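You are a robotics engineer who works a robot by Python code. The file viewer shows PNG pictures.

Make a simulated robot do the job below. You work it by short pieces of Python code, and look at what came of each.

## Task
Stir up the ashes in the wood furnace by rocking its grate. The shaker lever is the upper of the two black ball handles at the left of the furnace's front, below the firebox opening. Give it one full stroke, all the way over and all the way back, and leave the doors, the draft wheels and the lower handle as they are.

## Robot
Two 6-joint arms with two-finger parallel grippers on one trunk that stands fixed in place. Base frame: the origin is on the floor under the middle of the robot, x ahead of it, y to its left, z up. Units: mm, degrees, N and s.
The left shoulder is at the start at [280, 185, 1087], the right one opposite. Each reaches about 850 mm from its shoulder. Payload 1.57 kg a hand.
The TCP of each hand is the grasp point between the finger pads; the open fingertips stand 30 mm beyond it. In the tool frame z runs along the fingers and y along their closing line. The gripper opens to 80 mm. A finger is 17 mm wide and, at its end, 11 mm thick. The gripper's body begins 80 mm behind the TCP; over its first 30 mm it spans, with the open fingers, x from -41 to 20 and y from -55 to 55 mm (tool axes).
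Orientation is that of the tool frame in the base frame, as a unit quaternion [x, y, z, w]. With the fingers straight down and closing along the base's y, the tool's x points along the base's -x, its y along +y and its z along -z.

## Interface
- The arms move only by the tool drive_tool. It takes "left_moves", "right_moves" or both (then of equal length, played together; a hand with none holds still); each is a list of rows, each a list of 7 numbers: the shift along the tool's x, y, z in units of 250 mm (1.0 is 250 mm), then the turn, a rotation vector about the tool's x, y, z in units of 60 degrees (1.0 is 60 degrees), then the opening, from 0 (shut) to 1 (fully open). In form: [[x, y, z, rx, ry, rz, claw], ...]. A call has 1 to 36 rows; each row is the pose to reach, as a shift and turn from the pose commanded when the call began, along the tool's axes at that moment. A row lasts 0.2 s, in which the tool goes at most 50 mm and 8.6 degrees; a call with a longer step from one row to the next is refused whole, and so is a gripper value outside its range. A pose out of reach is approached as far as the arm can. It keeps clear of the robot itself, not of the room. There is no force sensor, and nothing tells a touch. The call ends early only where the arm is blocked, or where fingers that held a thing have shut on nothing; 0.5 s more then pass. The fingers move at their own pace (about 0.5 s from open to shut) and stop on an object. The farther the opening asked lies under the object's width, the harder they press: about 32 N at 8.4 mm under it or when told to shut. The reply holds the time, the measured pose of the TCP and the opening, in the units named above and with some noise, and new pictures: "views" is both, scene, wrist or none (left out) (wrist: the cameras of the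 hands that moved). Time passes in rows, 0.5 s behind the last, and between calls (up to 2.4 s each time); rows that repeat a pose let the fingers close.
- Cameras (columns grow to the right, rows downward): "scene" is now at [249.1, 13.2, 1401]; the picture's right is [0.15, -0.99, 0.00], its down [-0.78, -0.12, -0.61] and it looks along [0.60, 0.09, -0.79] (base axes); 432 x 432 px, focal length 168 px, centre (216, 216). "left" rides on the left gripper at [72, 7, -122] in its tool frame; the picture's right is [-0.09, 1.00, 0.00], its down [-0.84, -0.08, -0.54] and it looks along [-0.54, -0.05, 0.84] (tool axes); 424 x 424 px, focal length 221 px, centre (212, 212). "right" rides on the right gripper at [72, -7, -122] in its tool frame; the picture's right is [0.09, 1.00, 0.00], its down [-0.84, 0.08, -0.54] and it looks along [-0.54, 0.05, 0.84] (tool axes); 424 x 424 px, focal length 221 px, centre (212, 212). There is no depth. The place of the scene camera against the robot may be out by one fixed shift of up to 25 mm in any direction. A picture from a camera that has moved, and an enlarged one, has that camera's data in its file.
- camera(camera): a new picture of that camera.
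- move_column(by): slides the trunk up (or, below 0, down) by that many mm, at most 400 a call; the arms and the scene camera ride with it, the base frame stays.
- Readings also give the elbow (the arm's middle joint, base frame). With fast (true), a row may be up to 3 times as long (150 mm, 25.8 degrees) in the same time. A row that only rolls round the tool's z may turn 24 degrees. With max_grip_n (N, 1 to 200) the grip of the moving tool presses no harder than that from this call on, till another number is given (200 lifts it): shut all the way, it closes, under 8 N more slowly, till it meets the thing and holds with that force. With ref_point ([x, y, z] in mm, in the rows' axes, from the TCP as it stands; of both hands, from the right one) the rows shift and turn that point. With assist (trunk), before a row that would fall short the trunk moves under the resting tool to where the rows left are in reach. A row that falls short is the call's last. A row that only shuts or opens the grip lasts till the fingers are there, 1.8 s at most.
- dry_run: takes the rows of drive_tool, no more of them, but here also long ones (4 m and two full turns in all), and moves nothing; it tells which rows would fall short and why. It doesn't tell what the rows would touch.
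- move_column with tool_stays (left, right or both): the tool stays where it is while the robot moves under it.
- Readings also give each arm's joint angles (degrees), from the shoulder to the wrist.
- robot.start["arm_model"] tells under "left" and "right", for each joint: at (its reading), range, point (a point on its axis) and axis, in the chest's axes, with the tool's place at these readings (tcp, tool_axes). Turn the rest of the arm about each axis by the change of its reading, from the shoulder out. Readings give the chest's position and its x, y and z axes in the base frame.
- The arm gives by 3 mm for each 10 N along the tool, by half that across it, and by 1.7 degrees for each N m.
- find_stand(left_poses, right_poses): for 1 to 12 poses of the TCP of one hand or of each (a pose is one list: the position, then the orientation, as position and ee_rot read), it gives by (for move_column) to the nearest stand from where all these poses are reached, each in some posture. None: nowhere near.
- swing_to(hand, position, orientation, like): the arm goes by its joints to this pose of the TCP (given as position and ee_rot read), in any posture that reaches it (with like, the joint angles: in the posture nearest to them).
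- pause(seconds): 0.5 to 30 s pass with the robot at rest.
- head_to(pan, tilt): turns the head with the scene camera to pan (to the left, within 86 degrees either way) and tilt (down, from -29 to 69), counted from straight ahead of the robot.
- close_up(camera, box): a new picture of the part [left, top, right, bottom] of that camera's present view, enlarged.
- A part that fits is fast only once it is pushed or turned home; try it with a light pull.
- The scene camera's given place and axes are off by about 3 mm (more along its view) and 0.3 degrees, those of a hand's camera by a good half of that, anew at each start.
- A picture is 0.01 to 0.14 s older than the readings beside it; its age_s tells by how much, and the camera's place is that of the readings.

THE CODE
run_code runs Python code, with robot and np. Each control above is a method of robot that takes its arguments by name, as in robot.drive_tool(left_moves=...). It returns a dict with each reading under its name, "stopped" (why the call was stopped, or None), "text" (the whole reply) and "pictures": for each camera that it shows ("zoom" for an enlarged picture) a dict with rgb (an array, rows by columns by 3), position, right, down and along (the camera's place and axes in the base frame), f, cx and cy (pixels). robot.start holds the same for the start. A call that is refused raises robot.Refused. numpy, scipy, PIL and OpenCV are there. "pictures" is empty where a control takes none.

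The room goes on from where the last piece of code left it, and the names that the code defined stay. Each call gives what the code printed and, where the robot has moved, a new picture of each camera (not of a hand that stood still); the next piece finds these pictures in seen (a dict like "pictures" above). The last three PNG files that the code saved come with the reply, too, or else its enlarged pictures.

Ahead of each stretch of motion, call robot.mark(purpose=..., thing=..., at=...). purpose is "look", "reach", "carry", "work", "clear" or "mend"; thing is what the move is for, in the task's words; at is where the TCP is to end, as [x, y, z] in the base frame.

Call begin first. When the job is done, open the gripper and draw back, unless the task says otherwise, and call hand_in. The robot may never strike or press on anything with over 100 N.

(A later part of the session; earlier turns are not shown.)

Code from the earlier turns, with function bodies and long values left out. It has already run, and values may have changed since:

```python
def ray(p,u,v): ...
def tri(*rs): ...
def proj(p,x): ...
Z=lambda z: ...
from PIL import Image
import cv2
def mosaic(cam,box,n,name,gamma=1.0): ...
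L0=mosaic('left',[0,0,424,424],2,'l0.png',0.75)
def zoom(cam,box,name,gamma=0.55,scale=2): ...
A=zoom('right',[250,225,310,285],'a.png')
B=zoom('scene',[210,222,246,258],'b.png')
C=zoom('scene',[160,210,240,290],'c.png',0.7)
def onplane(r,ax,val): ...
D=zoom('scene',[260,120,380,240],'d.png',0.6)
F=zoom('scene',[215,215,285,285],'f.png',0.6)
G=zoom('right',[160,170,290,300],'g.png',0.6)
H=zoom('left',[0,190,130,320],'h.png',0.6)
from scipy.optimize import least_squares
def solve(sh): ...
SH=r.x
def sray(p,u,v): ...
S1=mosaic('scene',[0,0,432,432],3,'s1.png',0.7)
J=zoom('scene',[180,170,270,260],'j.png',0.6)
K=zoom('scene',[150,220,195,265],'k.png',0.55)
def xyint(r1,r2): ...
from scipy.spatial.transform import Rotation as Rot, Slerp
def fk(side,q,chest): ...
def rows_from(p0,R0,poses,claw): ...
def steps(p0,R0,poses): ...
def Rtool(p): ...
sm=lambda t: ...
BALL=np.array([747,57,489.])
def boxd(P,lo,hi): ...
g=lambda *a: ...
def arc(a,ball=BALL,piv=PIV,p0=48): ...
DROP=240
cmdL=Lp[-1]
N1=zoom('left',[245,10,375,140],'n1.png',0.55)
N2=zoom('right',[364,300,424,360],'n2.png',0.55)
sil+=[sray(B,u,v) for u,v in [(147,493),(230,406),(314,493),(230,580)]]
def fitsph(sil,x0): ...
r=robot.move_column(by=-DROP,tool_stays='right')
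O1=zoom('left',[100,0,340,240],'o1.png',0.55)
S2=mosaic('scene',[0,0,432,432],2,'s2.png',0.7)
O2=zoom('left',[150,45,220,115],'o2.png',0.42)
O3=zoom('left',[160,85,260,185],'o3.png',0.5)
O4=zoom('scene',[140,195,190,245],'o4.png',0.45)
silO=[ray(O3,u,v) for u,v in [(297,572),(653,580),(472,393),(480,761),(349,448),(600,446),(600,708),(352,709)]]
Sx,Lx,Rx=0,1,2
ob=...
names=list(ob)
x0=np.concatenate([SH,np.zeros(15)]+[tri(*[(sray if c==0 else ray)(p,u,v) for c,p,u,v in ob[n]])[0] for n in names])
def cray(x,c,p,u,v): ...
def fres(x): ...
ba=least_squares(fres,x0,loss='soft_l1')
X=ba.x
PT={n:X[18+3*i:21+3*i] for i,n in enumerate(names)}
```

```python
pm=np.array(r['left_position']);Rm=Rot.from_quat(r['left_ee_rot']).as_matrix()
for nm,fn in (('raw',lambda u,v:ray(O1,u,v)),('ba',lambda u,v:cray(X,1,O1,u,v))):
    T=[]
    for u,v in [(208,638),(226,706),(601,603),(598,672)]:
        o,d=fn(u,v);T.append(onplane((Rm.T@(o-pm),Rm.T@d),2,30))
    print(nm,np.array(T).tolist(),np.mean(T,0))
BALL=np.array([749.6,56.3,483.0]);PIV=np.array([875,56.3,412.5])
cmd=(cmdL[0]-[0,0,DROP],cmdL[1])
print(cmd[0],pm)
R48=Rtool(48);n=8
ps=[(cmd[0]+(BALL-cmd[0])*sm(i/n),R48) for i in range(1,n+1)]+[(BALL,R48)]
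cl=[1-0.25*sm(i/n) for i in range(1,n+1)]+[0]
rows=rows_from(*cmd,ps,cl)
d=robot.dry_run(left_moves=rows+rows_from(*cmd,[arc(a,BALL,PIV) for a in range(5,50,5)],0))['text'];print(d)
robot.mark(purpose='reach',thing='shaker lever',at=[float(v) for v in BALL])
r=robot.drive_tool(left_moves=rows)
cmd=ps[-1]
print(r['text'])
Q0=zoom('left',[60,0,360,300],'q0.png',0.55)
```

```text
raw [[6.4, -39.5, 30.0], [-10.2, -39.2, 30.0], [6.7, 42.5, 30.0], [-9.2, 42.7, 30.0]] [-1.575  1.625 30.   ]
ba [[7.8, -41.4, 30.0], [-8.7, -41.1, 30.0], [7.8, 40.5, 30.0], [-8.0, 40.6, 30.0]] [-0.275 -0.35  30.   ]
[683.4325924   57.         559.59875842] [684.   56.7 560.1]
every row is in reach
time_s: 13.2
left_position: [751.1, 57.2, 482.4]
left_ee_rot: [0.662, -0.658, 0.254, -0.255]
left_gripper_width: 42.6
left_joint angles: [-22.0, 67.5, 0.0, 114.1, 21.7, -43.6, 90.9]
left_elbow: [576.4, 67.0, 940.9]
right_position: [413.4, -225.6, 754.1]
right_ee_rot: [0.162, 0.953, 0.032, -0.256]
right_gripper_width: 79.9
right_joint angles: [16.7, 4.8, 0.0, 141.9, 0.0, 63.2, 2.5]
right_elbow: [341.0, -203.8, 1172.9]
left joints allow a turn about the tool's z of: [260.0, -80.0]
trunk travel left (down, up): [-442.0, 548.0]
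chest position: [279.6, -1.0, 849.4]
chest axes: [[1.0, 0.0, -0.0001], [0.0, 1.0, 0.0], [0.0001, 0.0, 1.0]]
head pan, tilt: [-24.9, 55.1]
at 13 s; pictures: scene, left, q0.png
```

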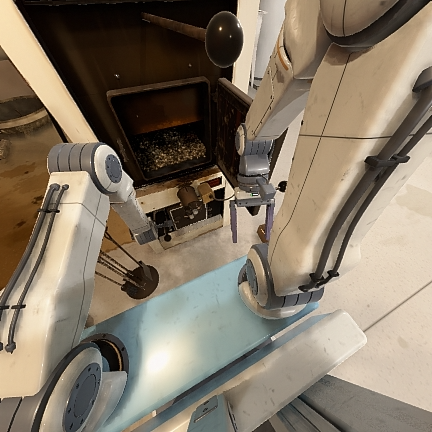

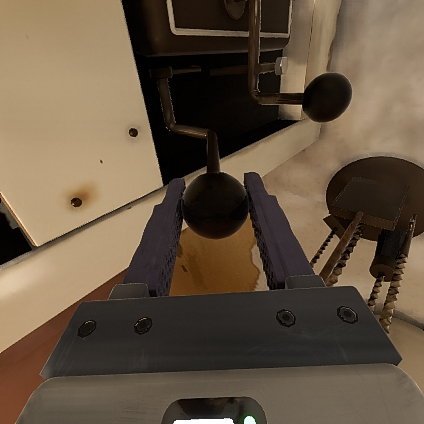

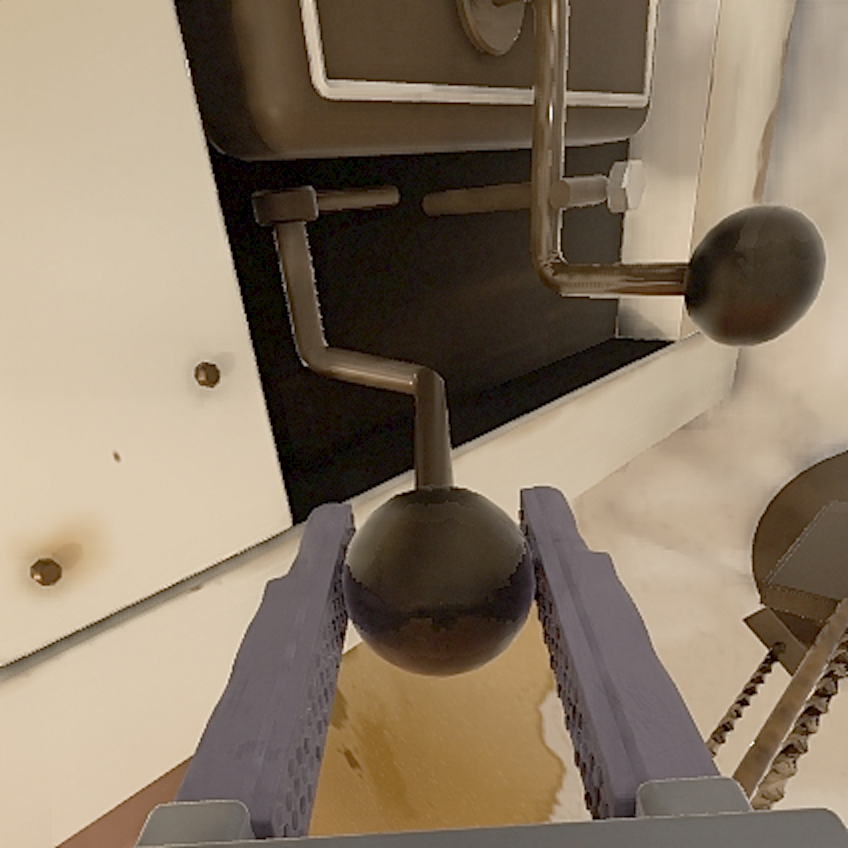

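```python
OFF=np.array(r['left_position'])-BALL
log=[]
def report(r,a):
    p=np.array(r['left_position'])-OFF;R=Rot.from_quat(r['left_ee_rot']).as_matrix()
    pc,Rc=cmd;rad=(pc-PIV)/np.linalg.norm(pc-PIV);tan=np.cross([0,-1,0],rad)
    e=p-pc;ang=np.degrees(np.arctan2(BALL[2]-PIV[2],PIV[0]-BALL[0])-np.arctan2(p[2]-PIV[2],PIV[0]-p[0]))
    print('cmd',a,'meas',round(ang,1),'pos',r['left_position'],'err tan %.1f rad %.1f y %.1f'%(e@tan,e@rad,e[1]),'rot',np.degrees(Rot.from_matrix(R@Rc.T).as_rotvec()).round(1),'grip',r['left_gripper_width'],'stopped',r['stopped'],'chest',r['chest position'][2])
    log.append((a,p));return e@tan
ACUR=0
def pose(a):return arc(a,BALL,PIV)
def turn(angles,views=None):
    global cmd,r,ACUR
    ps=[pose(a) for a in angles]
    r=robot.drive_tool(left_moves=rows_from(*cmd,ps,0))
    cmd=ps[-1];ACUR=angles[-1]
    return report(r,ACUR)
robot.mark(purpose='work',thing='shaker lever',at=[float(v) for v in pose(35)[0]])
turn([2,4])
Q1=zoom('left',[60,0,360,300],'q1.png',0.55)
```

```text
cmd 4 meas 3.9 pos [745.8, 56.6, 474.0] err tan -0.2 rad 0.8 y -0.6 rot [-0.3  0.2  0.1] grip 42.6 stopped None chest 849.4
at 14 s; pictures: scene, left, q1.png
```

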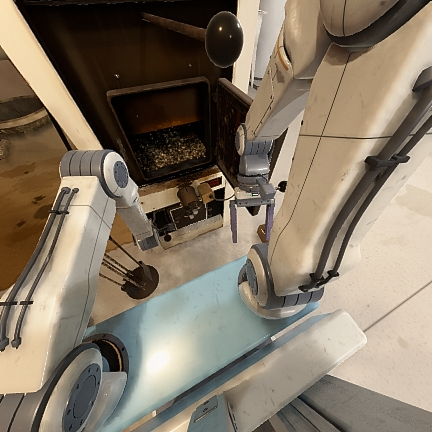

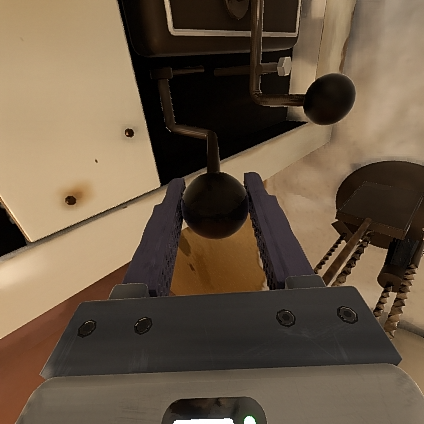

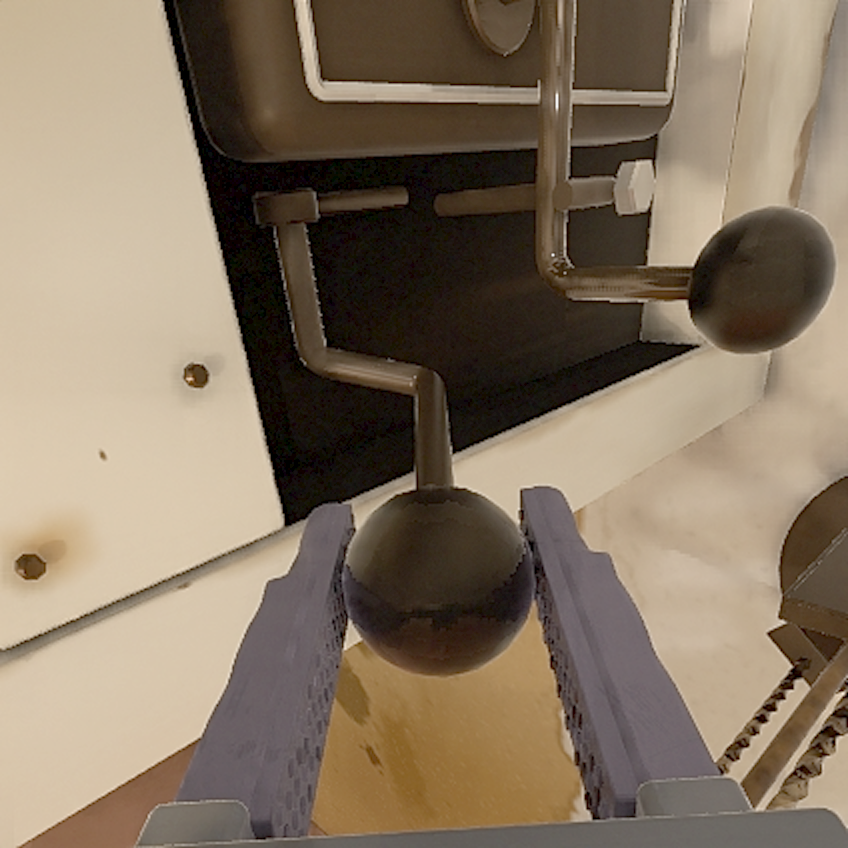

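```python
e=turn([6.5,9.5,12.5,15])
while e>-1.6 and ACUR<42 and r['stopped'] is None and abs(r['left_gripper_width']-42.6)<1:
    e=turn([ACUR+1.75,ACUR+3.5])
Q2=zoom('left',[60,0,360,300],'q2.png',0.55)
T2=zoom('scene',[110,110,250,250],'t2.png',0.6)
```

```text
cmd 15 meas 14.9 pos [736.4, 57.4, 448.1] err tan -0.4 rad 0.8 y 0.2 rot [-0.1  0.2  0.4] grip 42.6 stopped None chest 849.5
cmd 18.5 meas 17.8 pos [735.6, 56.1, 440.7] err tan -1.8 rad -0.1 y -1.1 rot [-0.   0.4  0.4] grip 42.6 stopped None chest 849.4
at 18 s; pictures: scene, left, q2.png, t2.png
```

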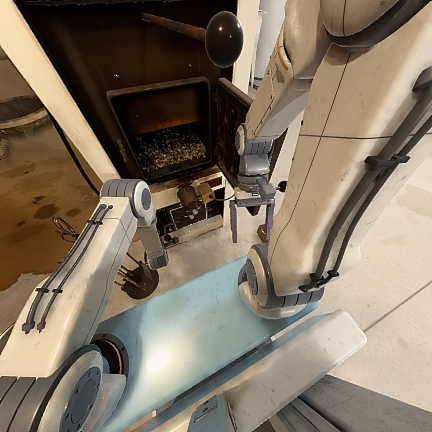

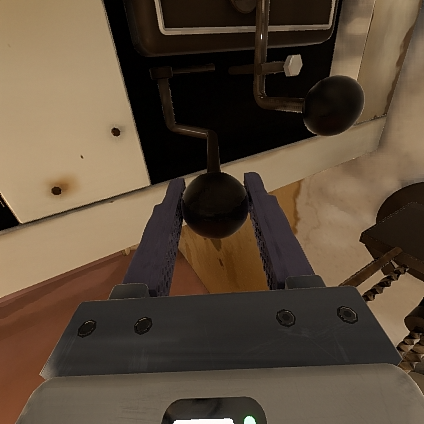

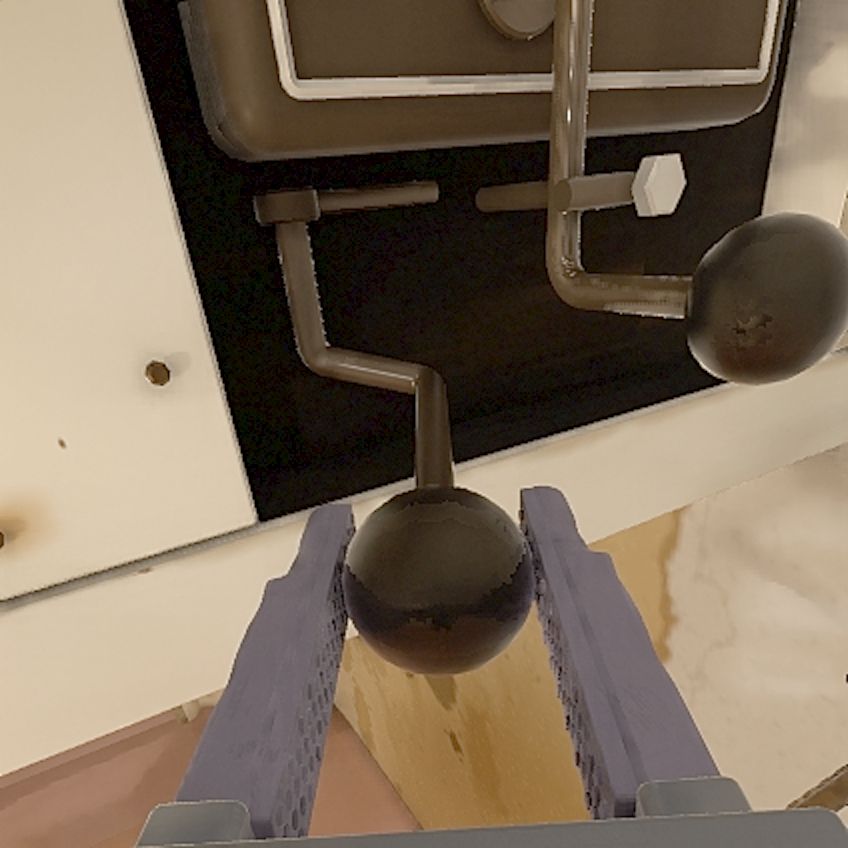

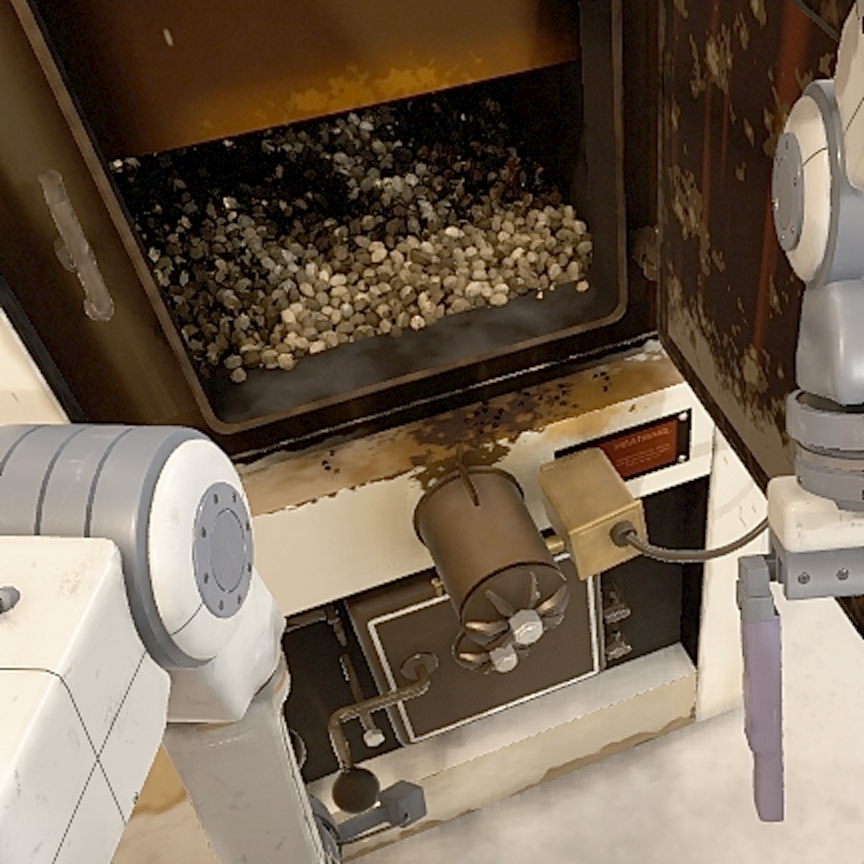

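```python
e=turn([ACUR+1.25,ACUR+2.5])
while e>-3.0 and ACUR<42 and r['stopped'] is None and abs(r['left_gripper_width']-42.6)<1:
    e=turn([ACUR+1.5,ACUR+3.0])
Q3=zoom('left',[30,0,400,370],'q3.png',0.55)
T3=zoom('scene',[110,110,250,250],'t3.png',0.6)
```

```text
cmd 21.0 meas 20.4 pos [734.0, 56.4, 434.3] err tan -1.5 rad 0.4 y -0.8 rot [-0.1  0.5  0.4] grip 42.6 stopped None chest 849.5
cmd 24.0 meas 23.3 pos [732.5, 58.2, 427.2] err tan -1.8 rad 0.9 y 1.0 rot [-0.3  0.7  0. ] grip 42.6 stopped None chest 849.4
cmd 27.0 meas 26.3 pos [732.0, 57.6, 419.5] err tan -1.7 rad 0.8 y 0.4 rot [-0.2  0.9  0.3] grip 42.6 stopped None chest 849.4
cmd 30.0 meas 30.1 pos [731.4, 56.9, 409.9] err tan 0.3 rad 1.3 y -0.3 rot [-0.3  0.8  0.2] grip 42.6 stopped None chest 849.4
cmd 33.0 meas 33.2 pos [731.6, 57.5, 402.2] err tan 0.4 rad 1.4 y 0.3 rot [-0.2  0.9  0.3] grip 42.6 stopped None chest 849.4
cmd 36.0 meas 35.6 pos [732.3, 56.8, 396.0] err tan -0.9 rad 1.2 y -0.4 rot [-0.1  1.   0.5] grip 42.6 stopped None chest 849.4
cmd 39.0 meas 38.4 pos [733.0, 55.6, 389.0] err tan -1.5 rad 1.4 y -1.6 rot [-0.3  1.   0.2] grip 42.6 stopped None chest 849.4
cmd 42.0 meas 41.7 pos [734.4, 56.7, 380.7] err tan -0.7 rad 1.6 y -0.5 rot [-0.3  0.7  0.3] grip 42.6 stopped None chest 849.5
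at 28 s; pictures: scene, left, q3.png, t3.png
```

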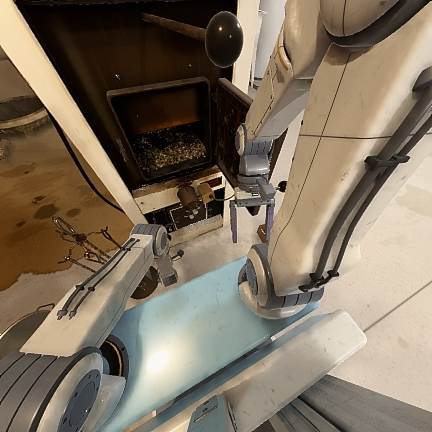

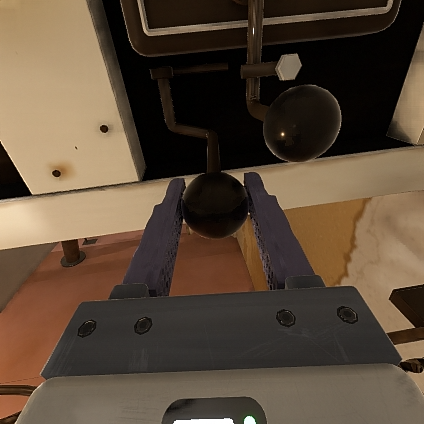

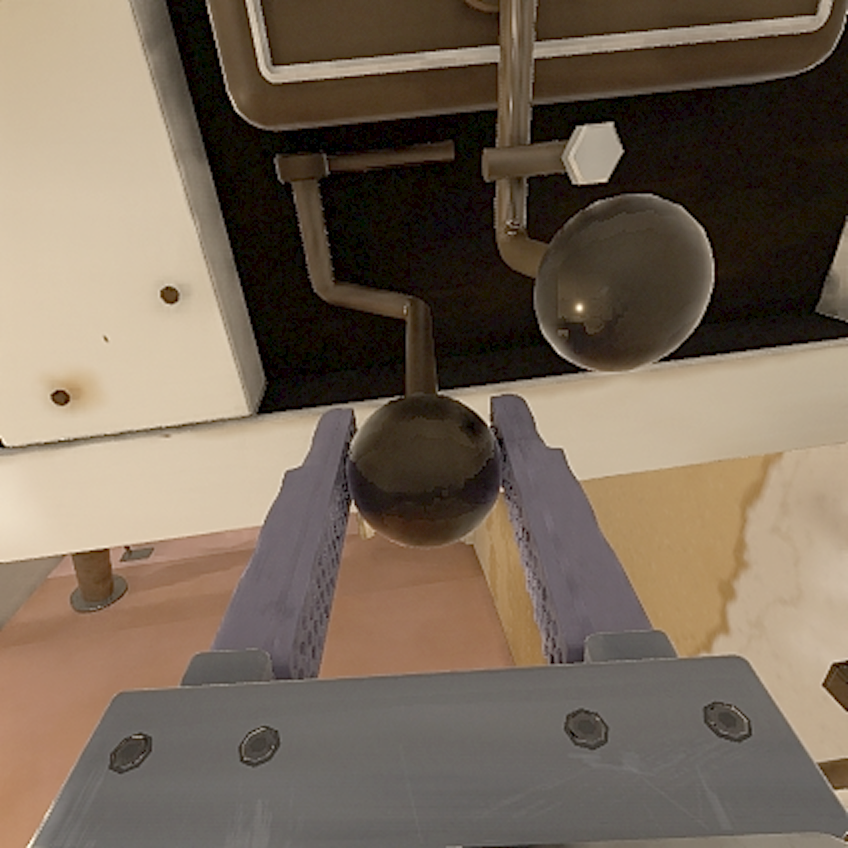

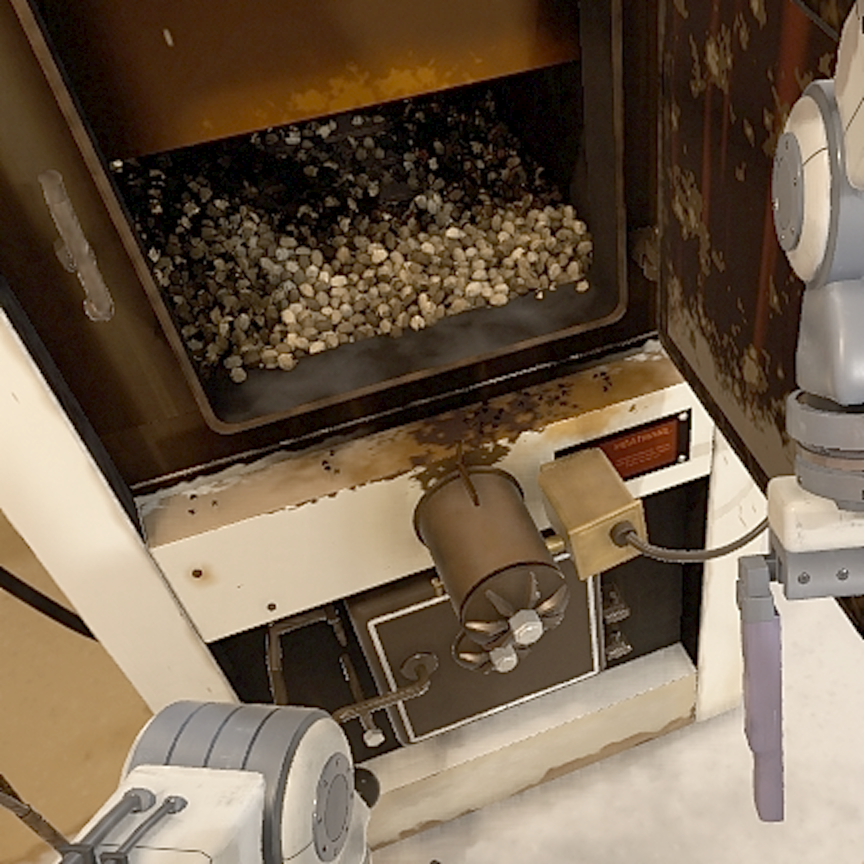

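```python
print(r['left_joint angles'])
an=list(range(44,68,2))
print(an)
print('rigid',robot.dry_run(left_moves=rows_from(*cmd,[arc(a,BALL,PIV) for a in an],0))['text'])
for hold in (42,45,48):
    print(hold,robot.dry_run(left_moves=rows_from(*cmd,[(arc(a,BALL,PIV)[0],arc(min(a,hold),BALL,PIV)[1]) for a in an],0))['text'])
for a in an:print(a,arc(a,BALL,PIV)[0].round(),round(np.linalg.norm(arc(a,PT['ball'],PIV)[0]-PT['lowball'])-21.3-20.5,1))
```

```text
[-29.2, 110.6, 0.0, 82.3, 29.3, -94.4, 96.5]
[44, 46, 48, 50, 52, 54, 56, 58, 60, 62, 64, 66]
rigid left hand would fall short: row 4, 5, 6, 7, 8, 9, 10, 11, 12 (row 4: the arm would meet the robot's body; short by 7.0 mm and 3.0 degrees; the last pose is in reach with the trunk moved by -150.0 mm; with assist the robot looks for a place from which the rows are in reach)
42 left hand would fall short: row 9, 10, 11, 12 (row 9: the arm would meet the robot's body; short by 7.0 mm and 0.0 degrees; the last pose is in reach with the trunk moved by -50.0 mm; with assist the robot looks for a place from which the rows are in reach)
45 left hand would fall short: row 6, 7, 8, 9, 10, 11, 12 (row 6: the arm would meet the robot's body; short by 6.0 mm and 0.0 degrees; the last pose is in reach with the trunk moved by -50.0 mm; with assist the robot looks for a place from which the rows are in reach)
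48 left hand would fall short: row 4, 5, 6, 7, 8, 9, 10, 11, 12 (row 4: the arm would meet the robot's body; short by 6.0 mm and 1.0 degrees; the last pose is in reach with the trunk moved by -50.0 mm; with assist the robot looks for a place from which the rows are in reach)
44 [736.  56. 376.] 23.3
46 [737.  56. 371.] 19.4
48 [739.  56. 366.] 15.7
50 [740.  56. 362.] 12.2
52 [742.  56. 357.] 9.1
54 [744.  56. 352.] 6.2
56 [746.  56. 348.] 3.8
58 [749.  56. 344.] 1.9
60 [751.  56. 339.] 0.6
62 [754.  56. 335.] -0.1
64 [757.  56. 331.] -0.2
66 [760.  56. 327.] 0.4
at 30 s; pictures: scene
```

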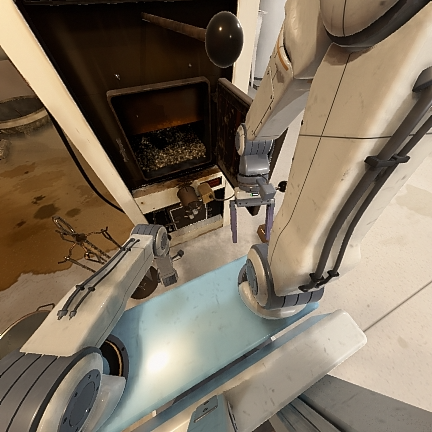

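```python
def pose(a):return arc(a,BALL,PIV)[0],arc(min(a,42),BALL,PIV)[1]
robot.mark(purpose='work',thing='shaker lever',at=[float(v) for v in pose(50)[0]])
e=0
while e>-3.0 and ACUR<53 and r['stopped'] is None and abs(r['left_gripper_width']-42.6)<1:
    e=turn([ACUR+1.5,ACUR+3.0])
Q4=zoom('left',[30,0,400,370],'q4.png',0.55)
T4=zoom('scene',[110,110,250,250],'t4.png',0.6)
```

```text
cmd 45.0 meas 43.9 pos [735.5, 56.7, 375.3] err tan -2.8 rad 1.8 y -0.5 rot [-0.1 -1.1  0.3] grip 42.6 stopped None chest 849.5
cmd 48.0 meas 46.4 pos [738.2, 57.5, 369.5] err tan -4.1 rad 0.7 y 0.3 rot [ 0.2 -1.4  0.4] grip 42.6 stopped None chest 849.5
at 33 s; pictures: scene, left, q4.png, t4.png
```

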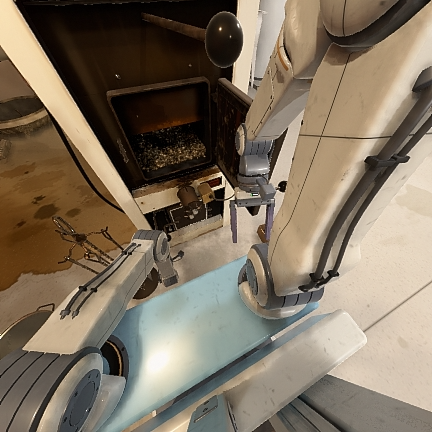

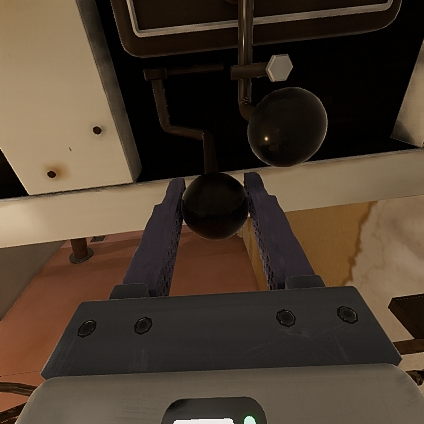

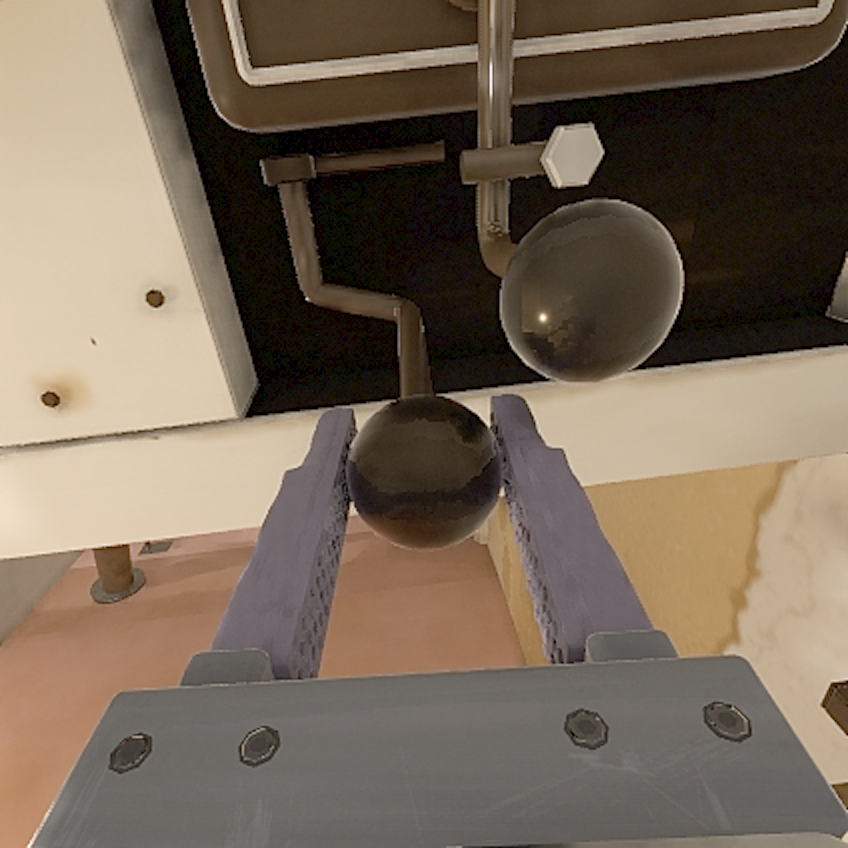

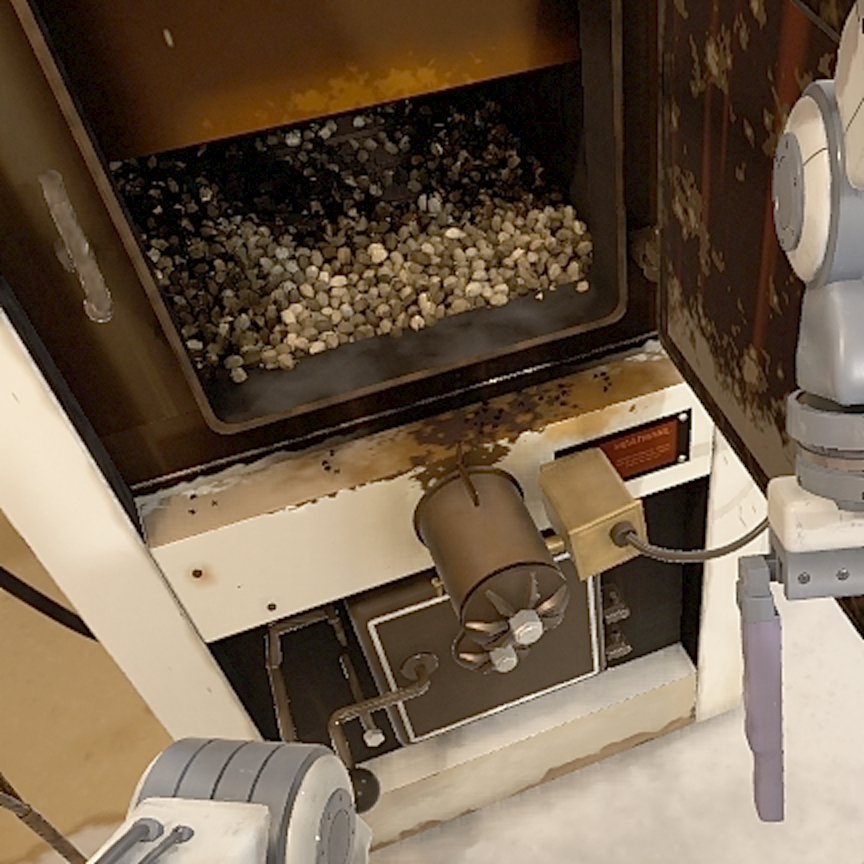

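```python
while ACUR<55 and r['stopped'] is None:
    p_prev=np.array(r['left_position'])
    e=turn([ACUR+1.1,ACUR+2.2])
    adv=np.linalg.norm(np.array(r['left_position'])[[0,2]]-p_prev[[0,2]]);print('advance',adv.round(1),'of 5.5')
    if adv<3 or e<-6.5:break
Q5=zoom('left',[30,0,400,370],'q5.png',0.55)
T5=zoom('scene',[110,110,250,250],'t5.png',0.6)
```

```text
cmd 50.2 meas 46.8 pos [738.0, 56.0, 368.4] err tan -8.7 rad 1.1 y -1.2 rot [ 0.3 -1.2  0.4] grip 42.9 stopped None chest 849.5
advance 1.1 of 5.5
at 36 s; pictures: scene, q5.png, t5.png
```

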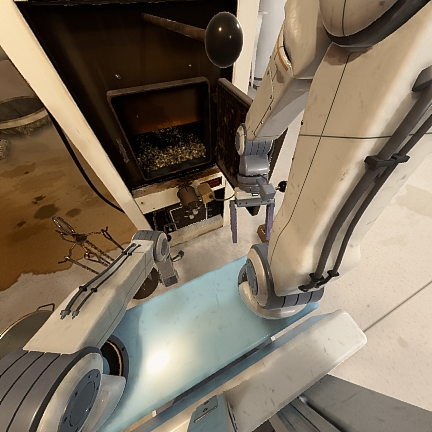

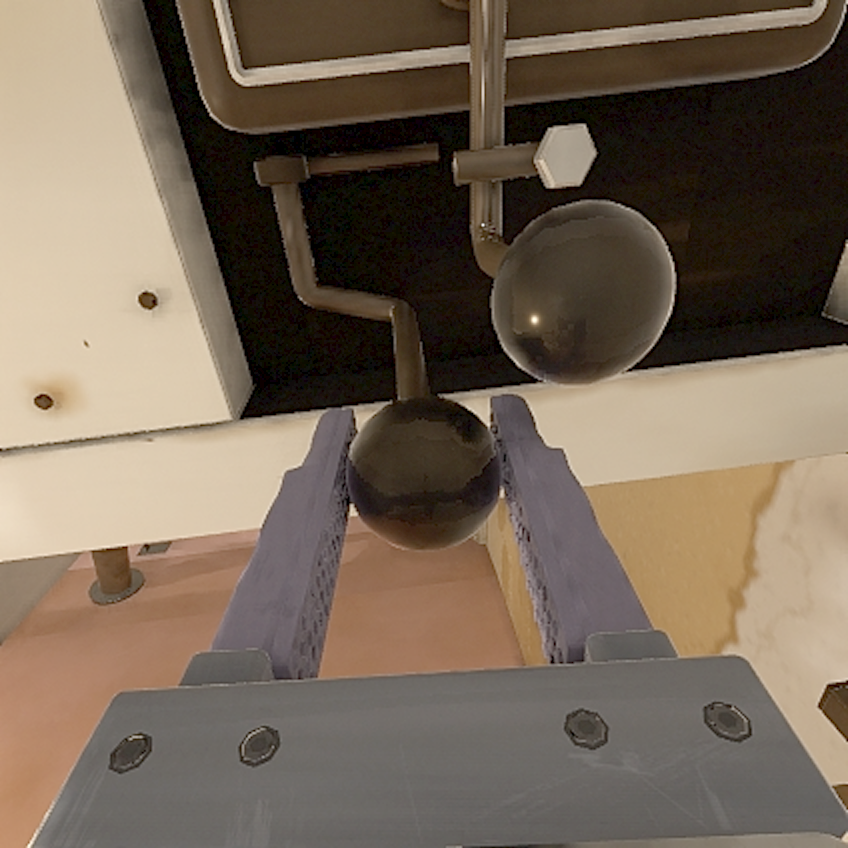

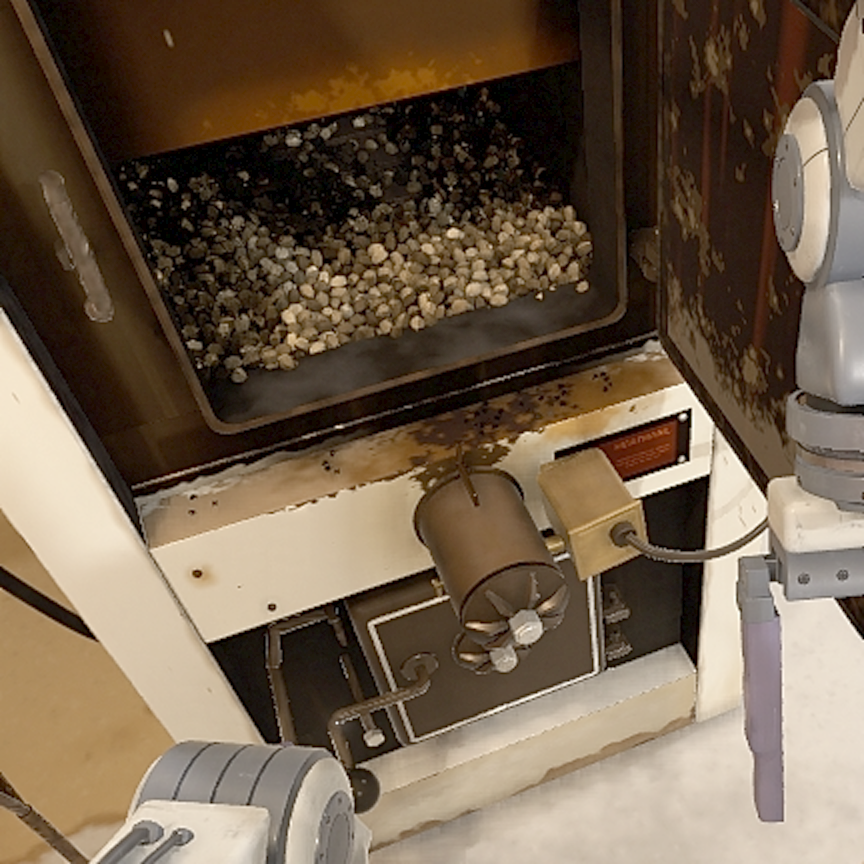

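```python
for nm,p in (('Q0',Q0),('Q1',Q1),('Q2',Q2),('Q3',Q3),('Q4',Q4),('Q5',Q5)):
    print(nm,p['position'],p['right'],p['along'])
for k in range(2):
    c=robot.camera(camera='left');print(c['text'][:400])
Q6=zoom('left',[30,0,400,370],'q6.png',0.55)
def flow(a,b,pts):
    ga,gb=[cv2.equalizeHist(cv2.cvtColor(p['rgb'],cv2.COLOR_RGB2GRAY)) for p in (a,b)]
    pts=np.float32(pts).reshape(-1,1,2)
    n,st,_=cv2.calcOpticalFlowPyrLK(ga,gb,pts,None,winSize=(41,41),maxLevel=3)
    return (n-pts).reshape(-1,2).round(1).tolist()
pts=[(148,300),(43,401),(566,156),(117,585),(240,80),(240,418)]
print('5->6',flow(Q5,Q6,pts));print('5->4',flow(Q5,Q4,pts));print('5->3',flow(Q5,Q3,pts))
```

```text
Q0 [665.  -16.2 568. ] [-0.7381  0.0878 -0.669 ] [ 0.5985  0.543  -0.5891]
Q1 [653.9 -17.7 553. ] [-0.694   0.088  -0.7146] [ 0.6362  0.5395 -0.5514]
Q2 [627.7 -15.7 494.8] [-0.4997  0.0882 -0.8617] [ 0.7494  0.543  -0.3789]
Q3 [613.7 -17.4 388.6] [-0.1195  0.0877 -0.989 ] [ 0.8389  0.5417 -0.0533]
Q4 [617.3 -16.7 372. ] [-0.0813  0.0946 -0.9922] [ 0.8393  0.5433 -0.017 ]
Q5 [618.  -17.1 371. ] [-0.086   0.0963 -0.9917] [ 0.8391  0.5436 -0.0201]
taken
taken
5->6 [[-0.20000000298023224, 0.0], [-0.10000000149011612, 0.0], [-0.0, 0.10000000149011612], [0.0, 0.10000000149011612], [-0.10000000149011612, 0.10000000149011612], [0.10000000149011612, 0.10000000149011612]]
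5->4 [[7.099999904632568, -1.7999999523162842], [7.099999904632568, -2.4000000953674316], [7.300000190734863, -1.399999976158142], [1.399999976158142, -1.100000023841858], [8.5, -0.800000011920929], [5.400000095367432, -1.7999999523162842]]
5->3 [[21.899999618530273, -5.300000190734863], [16.799999237060547, -4.0], [27.700000762939453, -5.199999809265137], [-18.899999618530273, 8.0], [29.799999237060547, -3.0], [16.299999237060547, -4.5]]
at 39 s; pictures: q6.png
```

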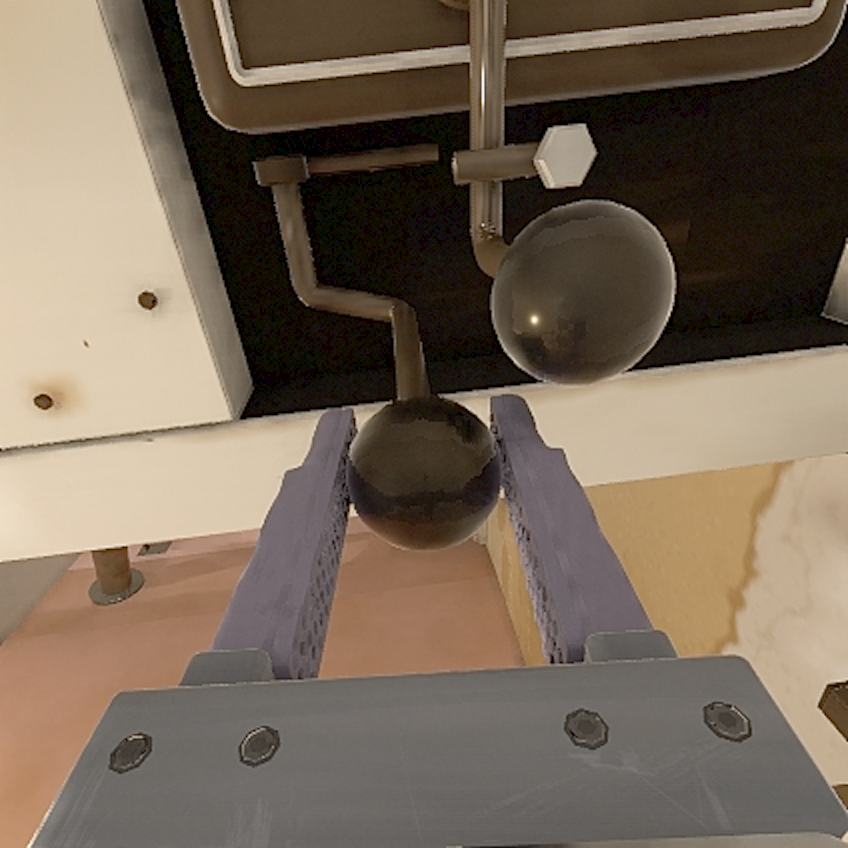

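```python
def pose(a):return arc(a,BALL,PIV)[0],arc(min(a-3.5,42),BALL,PIV)[1]
n=13;a0=ACUR
an=[float(a0+(-1.8-a0)*sm(i/n)) for i in range(1,n+1)]
print(np.round(an,1),robot.dry_run(left_moves=rows_from(*cmd,[pose(a) for a in an],0))['text'])
robot.mark(purpose='work',thing='shaker lever',at=[float(v) for v in BALL])
turn(an)
Q7=zoom('left',[60,0,360,300],'q7.png',0.55)
T7=zoom('scene',[110,110,250,250],'t7.png',0.6)
```

```text
[49.3 46.9 43.2 38.5 33.  27.2 21.2 15.4  9.9  5.2  1.5 -0.9 -1.8] every row is in reach
cmd -1.7999999999999972 meas -0.1 pos [750.7, 55.8, 482.8] err tan 4.4 rad 0.5 y -1.4 rot [ 0.2 -0.6 -0.1] grip 42.6 stopped None chest 847.6
at 45 s; pictures: scene, left, q7.png, t7.png
```

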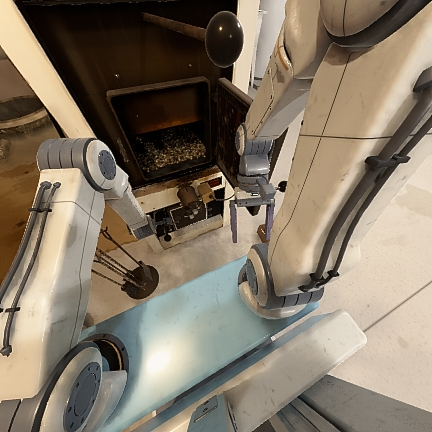

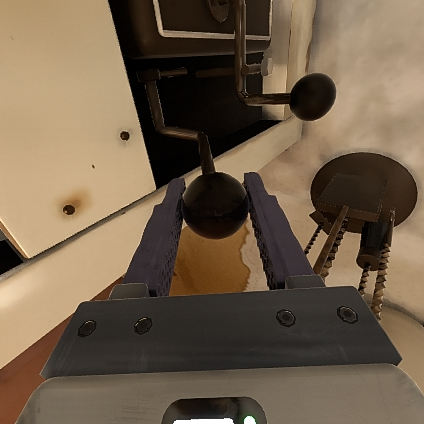

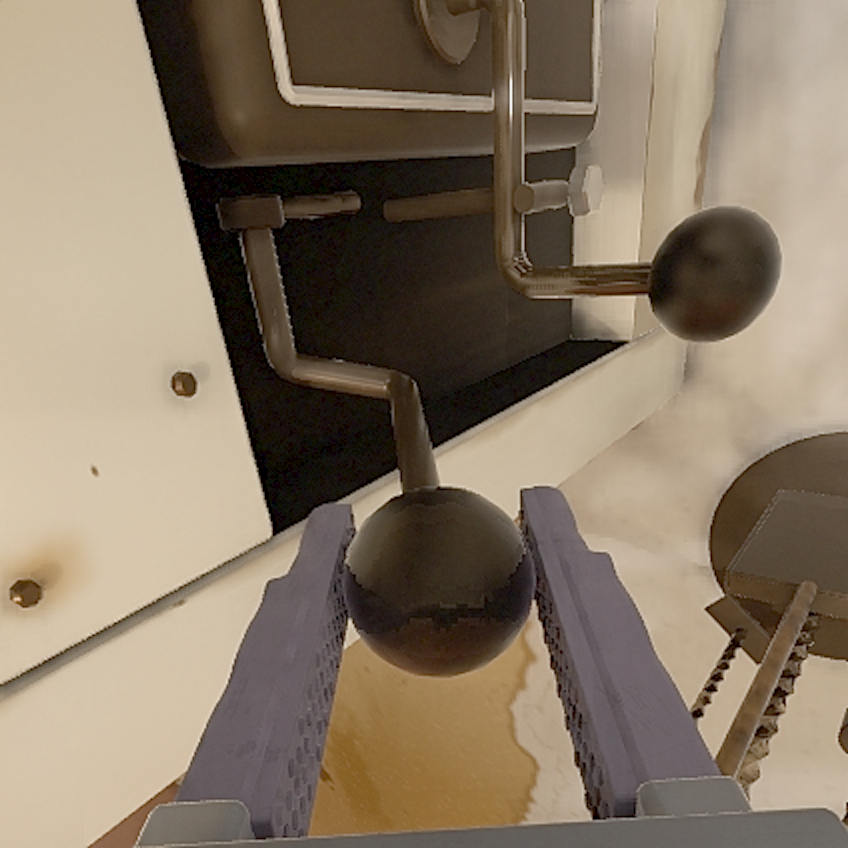

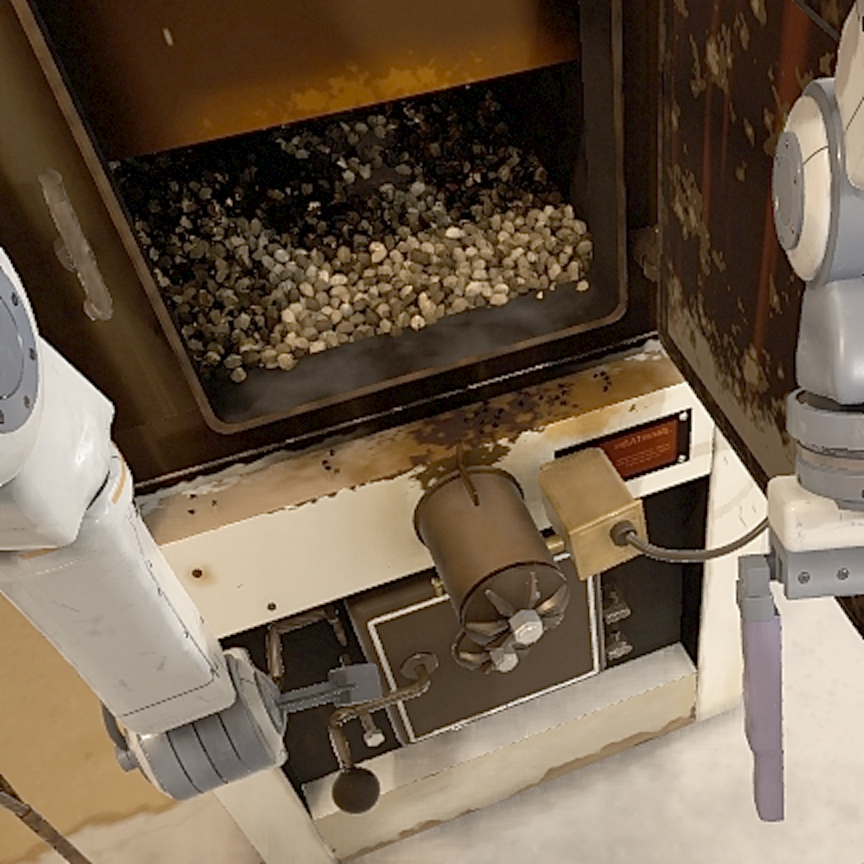

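```python
p0,R0_=pose(0)
end=p0-140*Rtool(48)[:,2];n=8
ps=[(p0,R0_),(p0,R0_)]+[(p0+(end-p0)*sm(i/n),R0_) for i in range(1,n+1)]
rows=rows_from(*cmd,ps,[0,1]+[1]*n)
d=robot.dry_run(left_moves=rows)['text'];print(d);assert 'every row' in d
robot.mark(purpose='clear',thing='shaker lever',at=[float(v) for v in end])
r=robot.drive_tool(left_moves=rows);cmd=ps[-1]
print(r['text'])
U=zoom('left',[80,0,320,240],'u.png',0.55)
S3=mosaic('scene',[0,0,432,432],2,'s3.png',0.7)
def cproj(c,p,Xw):
    Rc=np.array([p['right'],p['down'],p['along']]).T;t=X[6*c:6*c+3]
    v=Rot.from_rotvec(np.radians(X[6*c+3:6*c+6])).inv().apply(Rc.T@(Xw-p['position']-(t if c==0 else Rc@t)))
    return p['cx']+p['f']*v[0]/v[2],p['cy']+p['f']*v[1]/v[2]
for c,p,nm in ((1,U,'u.png'),(0,S3,'s3.png')):
    im=np.array(Image.open(nm))
    for k in ('ball','kink','lowball','screw1','screw2','trimUL','hooknear','nut'):
        u,v=cproj(c,p,PT[k]);cv2.drawMarker(im,(int(u),int(v)),(0,255,0),cv2.MARKER_CROSS,10,1)
    Image.fromarray(im).save(nm)
```

```text
every row is in reach
time_s: 48.0
left_position: [655.8, 55.8, 587.0]
left_ee_rot: [-0.667, 0.669, -0.231, 0.234]
left_gripper_width: 79.4
left_joint angles: [-28.9, 44.7, 0.0, 139.7, 26.6, -42.4, 92.8]
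left_elbow: [504.6, 60.0, 1055.5]
right_position: [415.4, -223.9, 753.4]
right_ee_rot: [0.162, 0.953, 0.032, -0.256]
right_gripper_width: 79.9
right_joint angles: [16.7, 4.8, 0.0, 141.9, 0.0, 63.2, 2.5]
right_elbow: [341.0, -203.8, 1172.9]
left joints allow a turn about the tool's z of: [260.0, -80.0]
trunk travel left (down, up): [-442.0, 548.0]
chest position: [280.2, -0.7, 847.8]
chest axes: [[1.0, 0.0, -0.0001], [0.0, 1.0, 0.0], [0.0001, 0.0, 1.0]]
head pan, tilt: [-24.9, 55.1]
at 48 s; pictures: scene, left, u.png, s3.png
```

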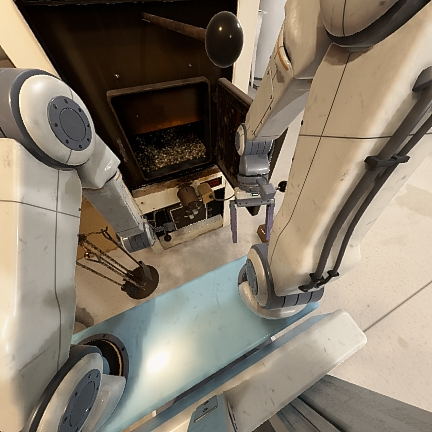

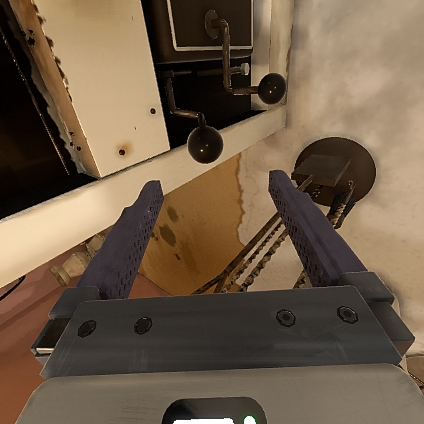

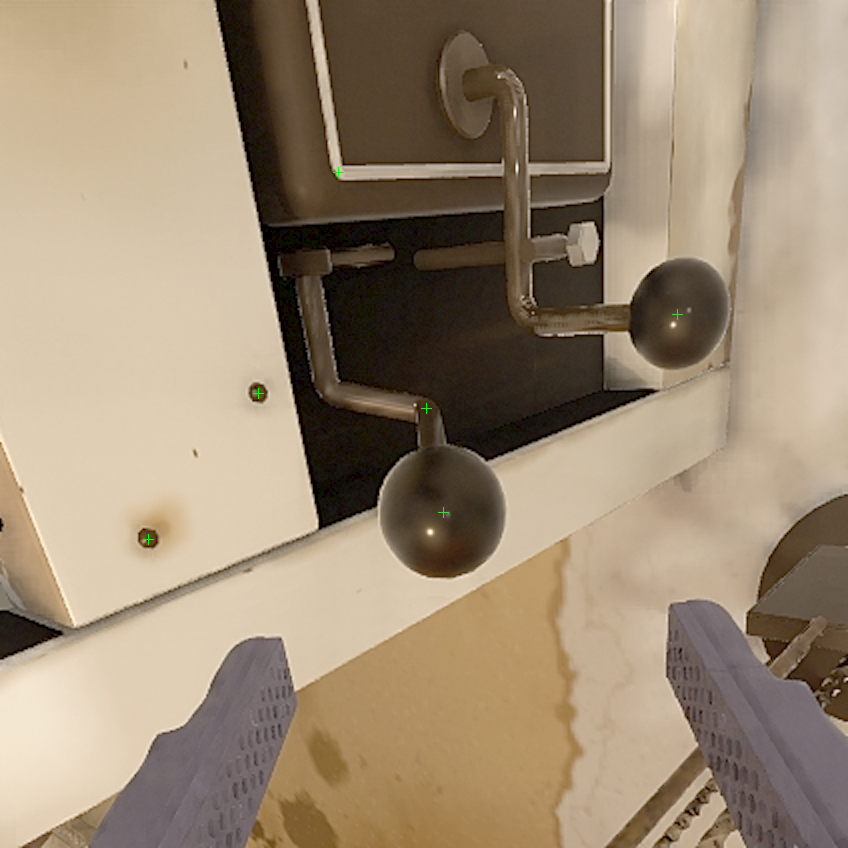

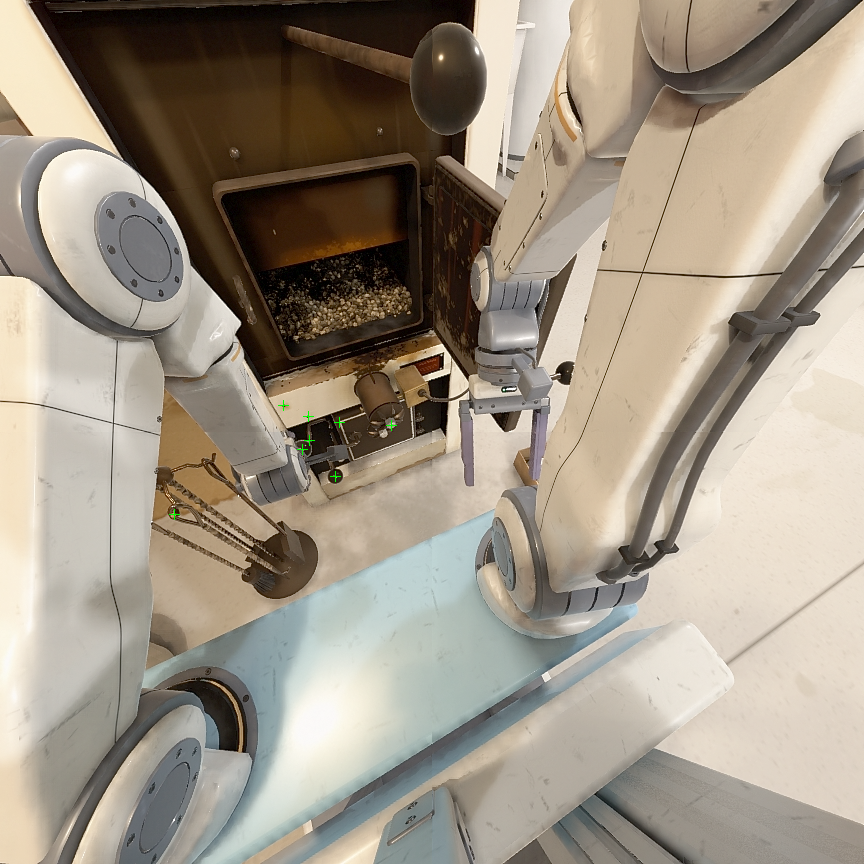

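Request:
hand_in()

```text
Handed in.
```

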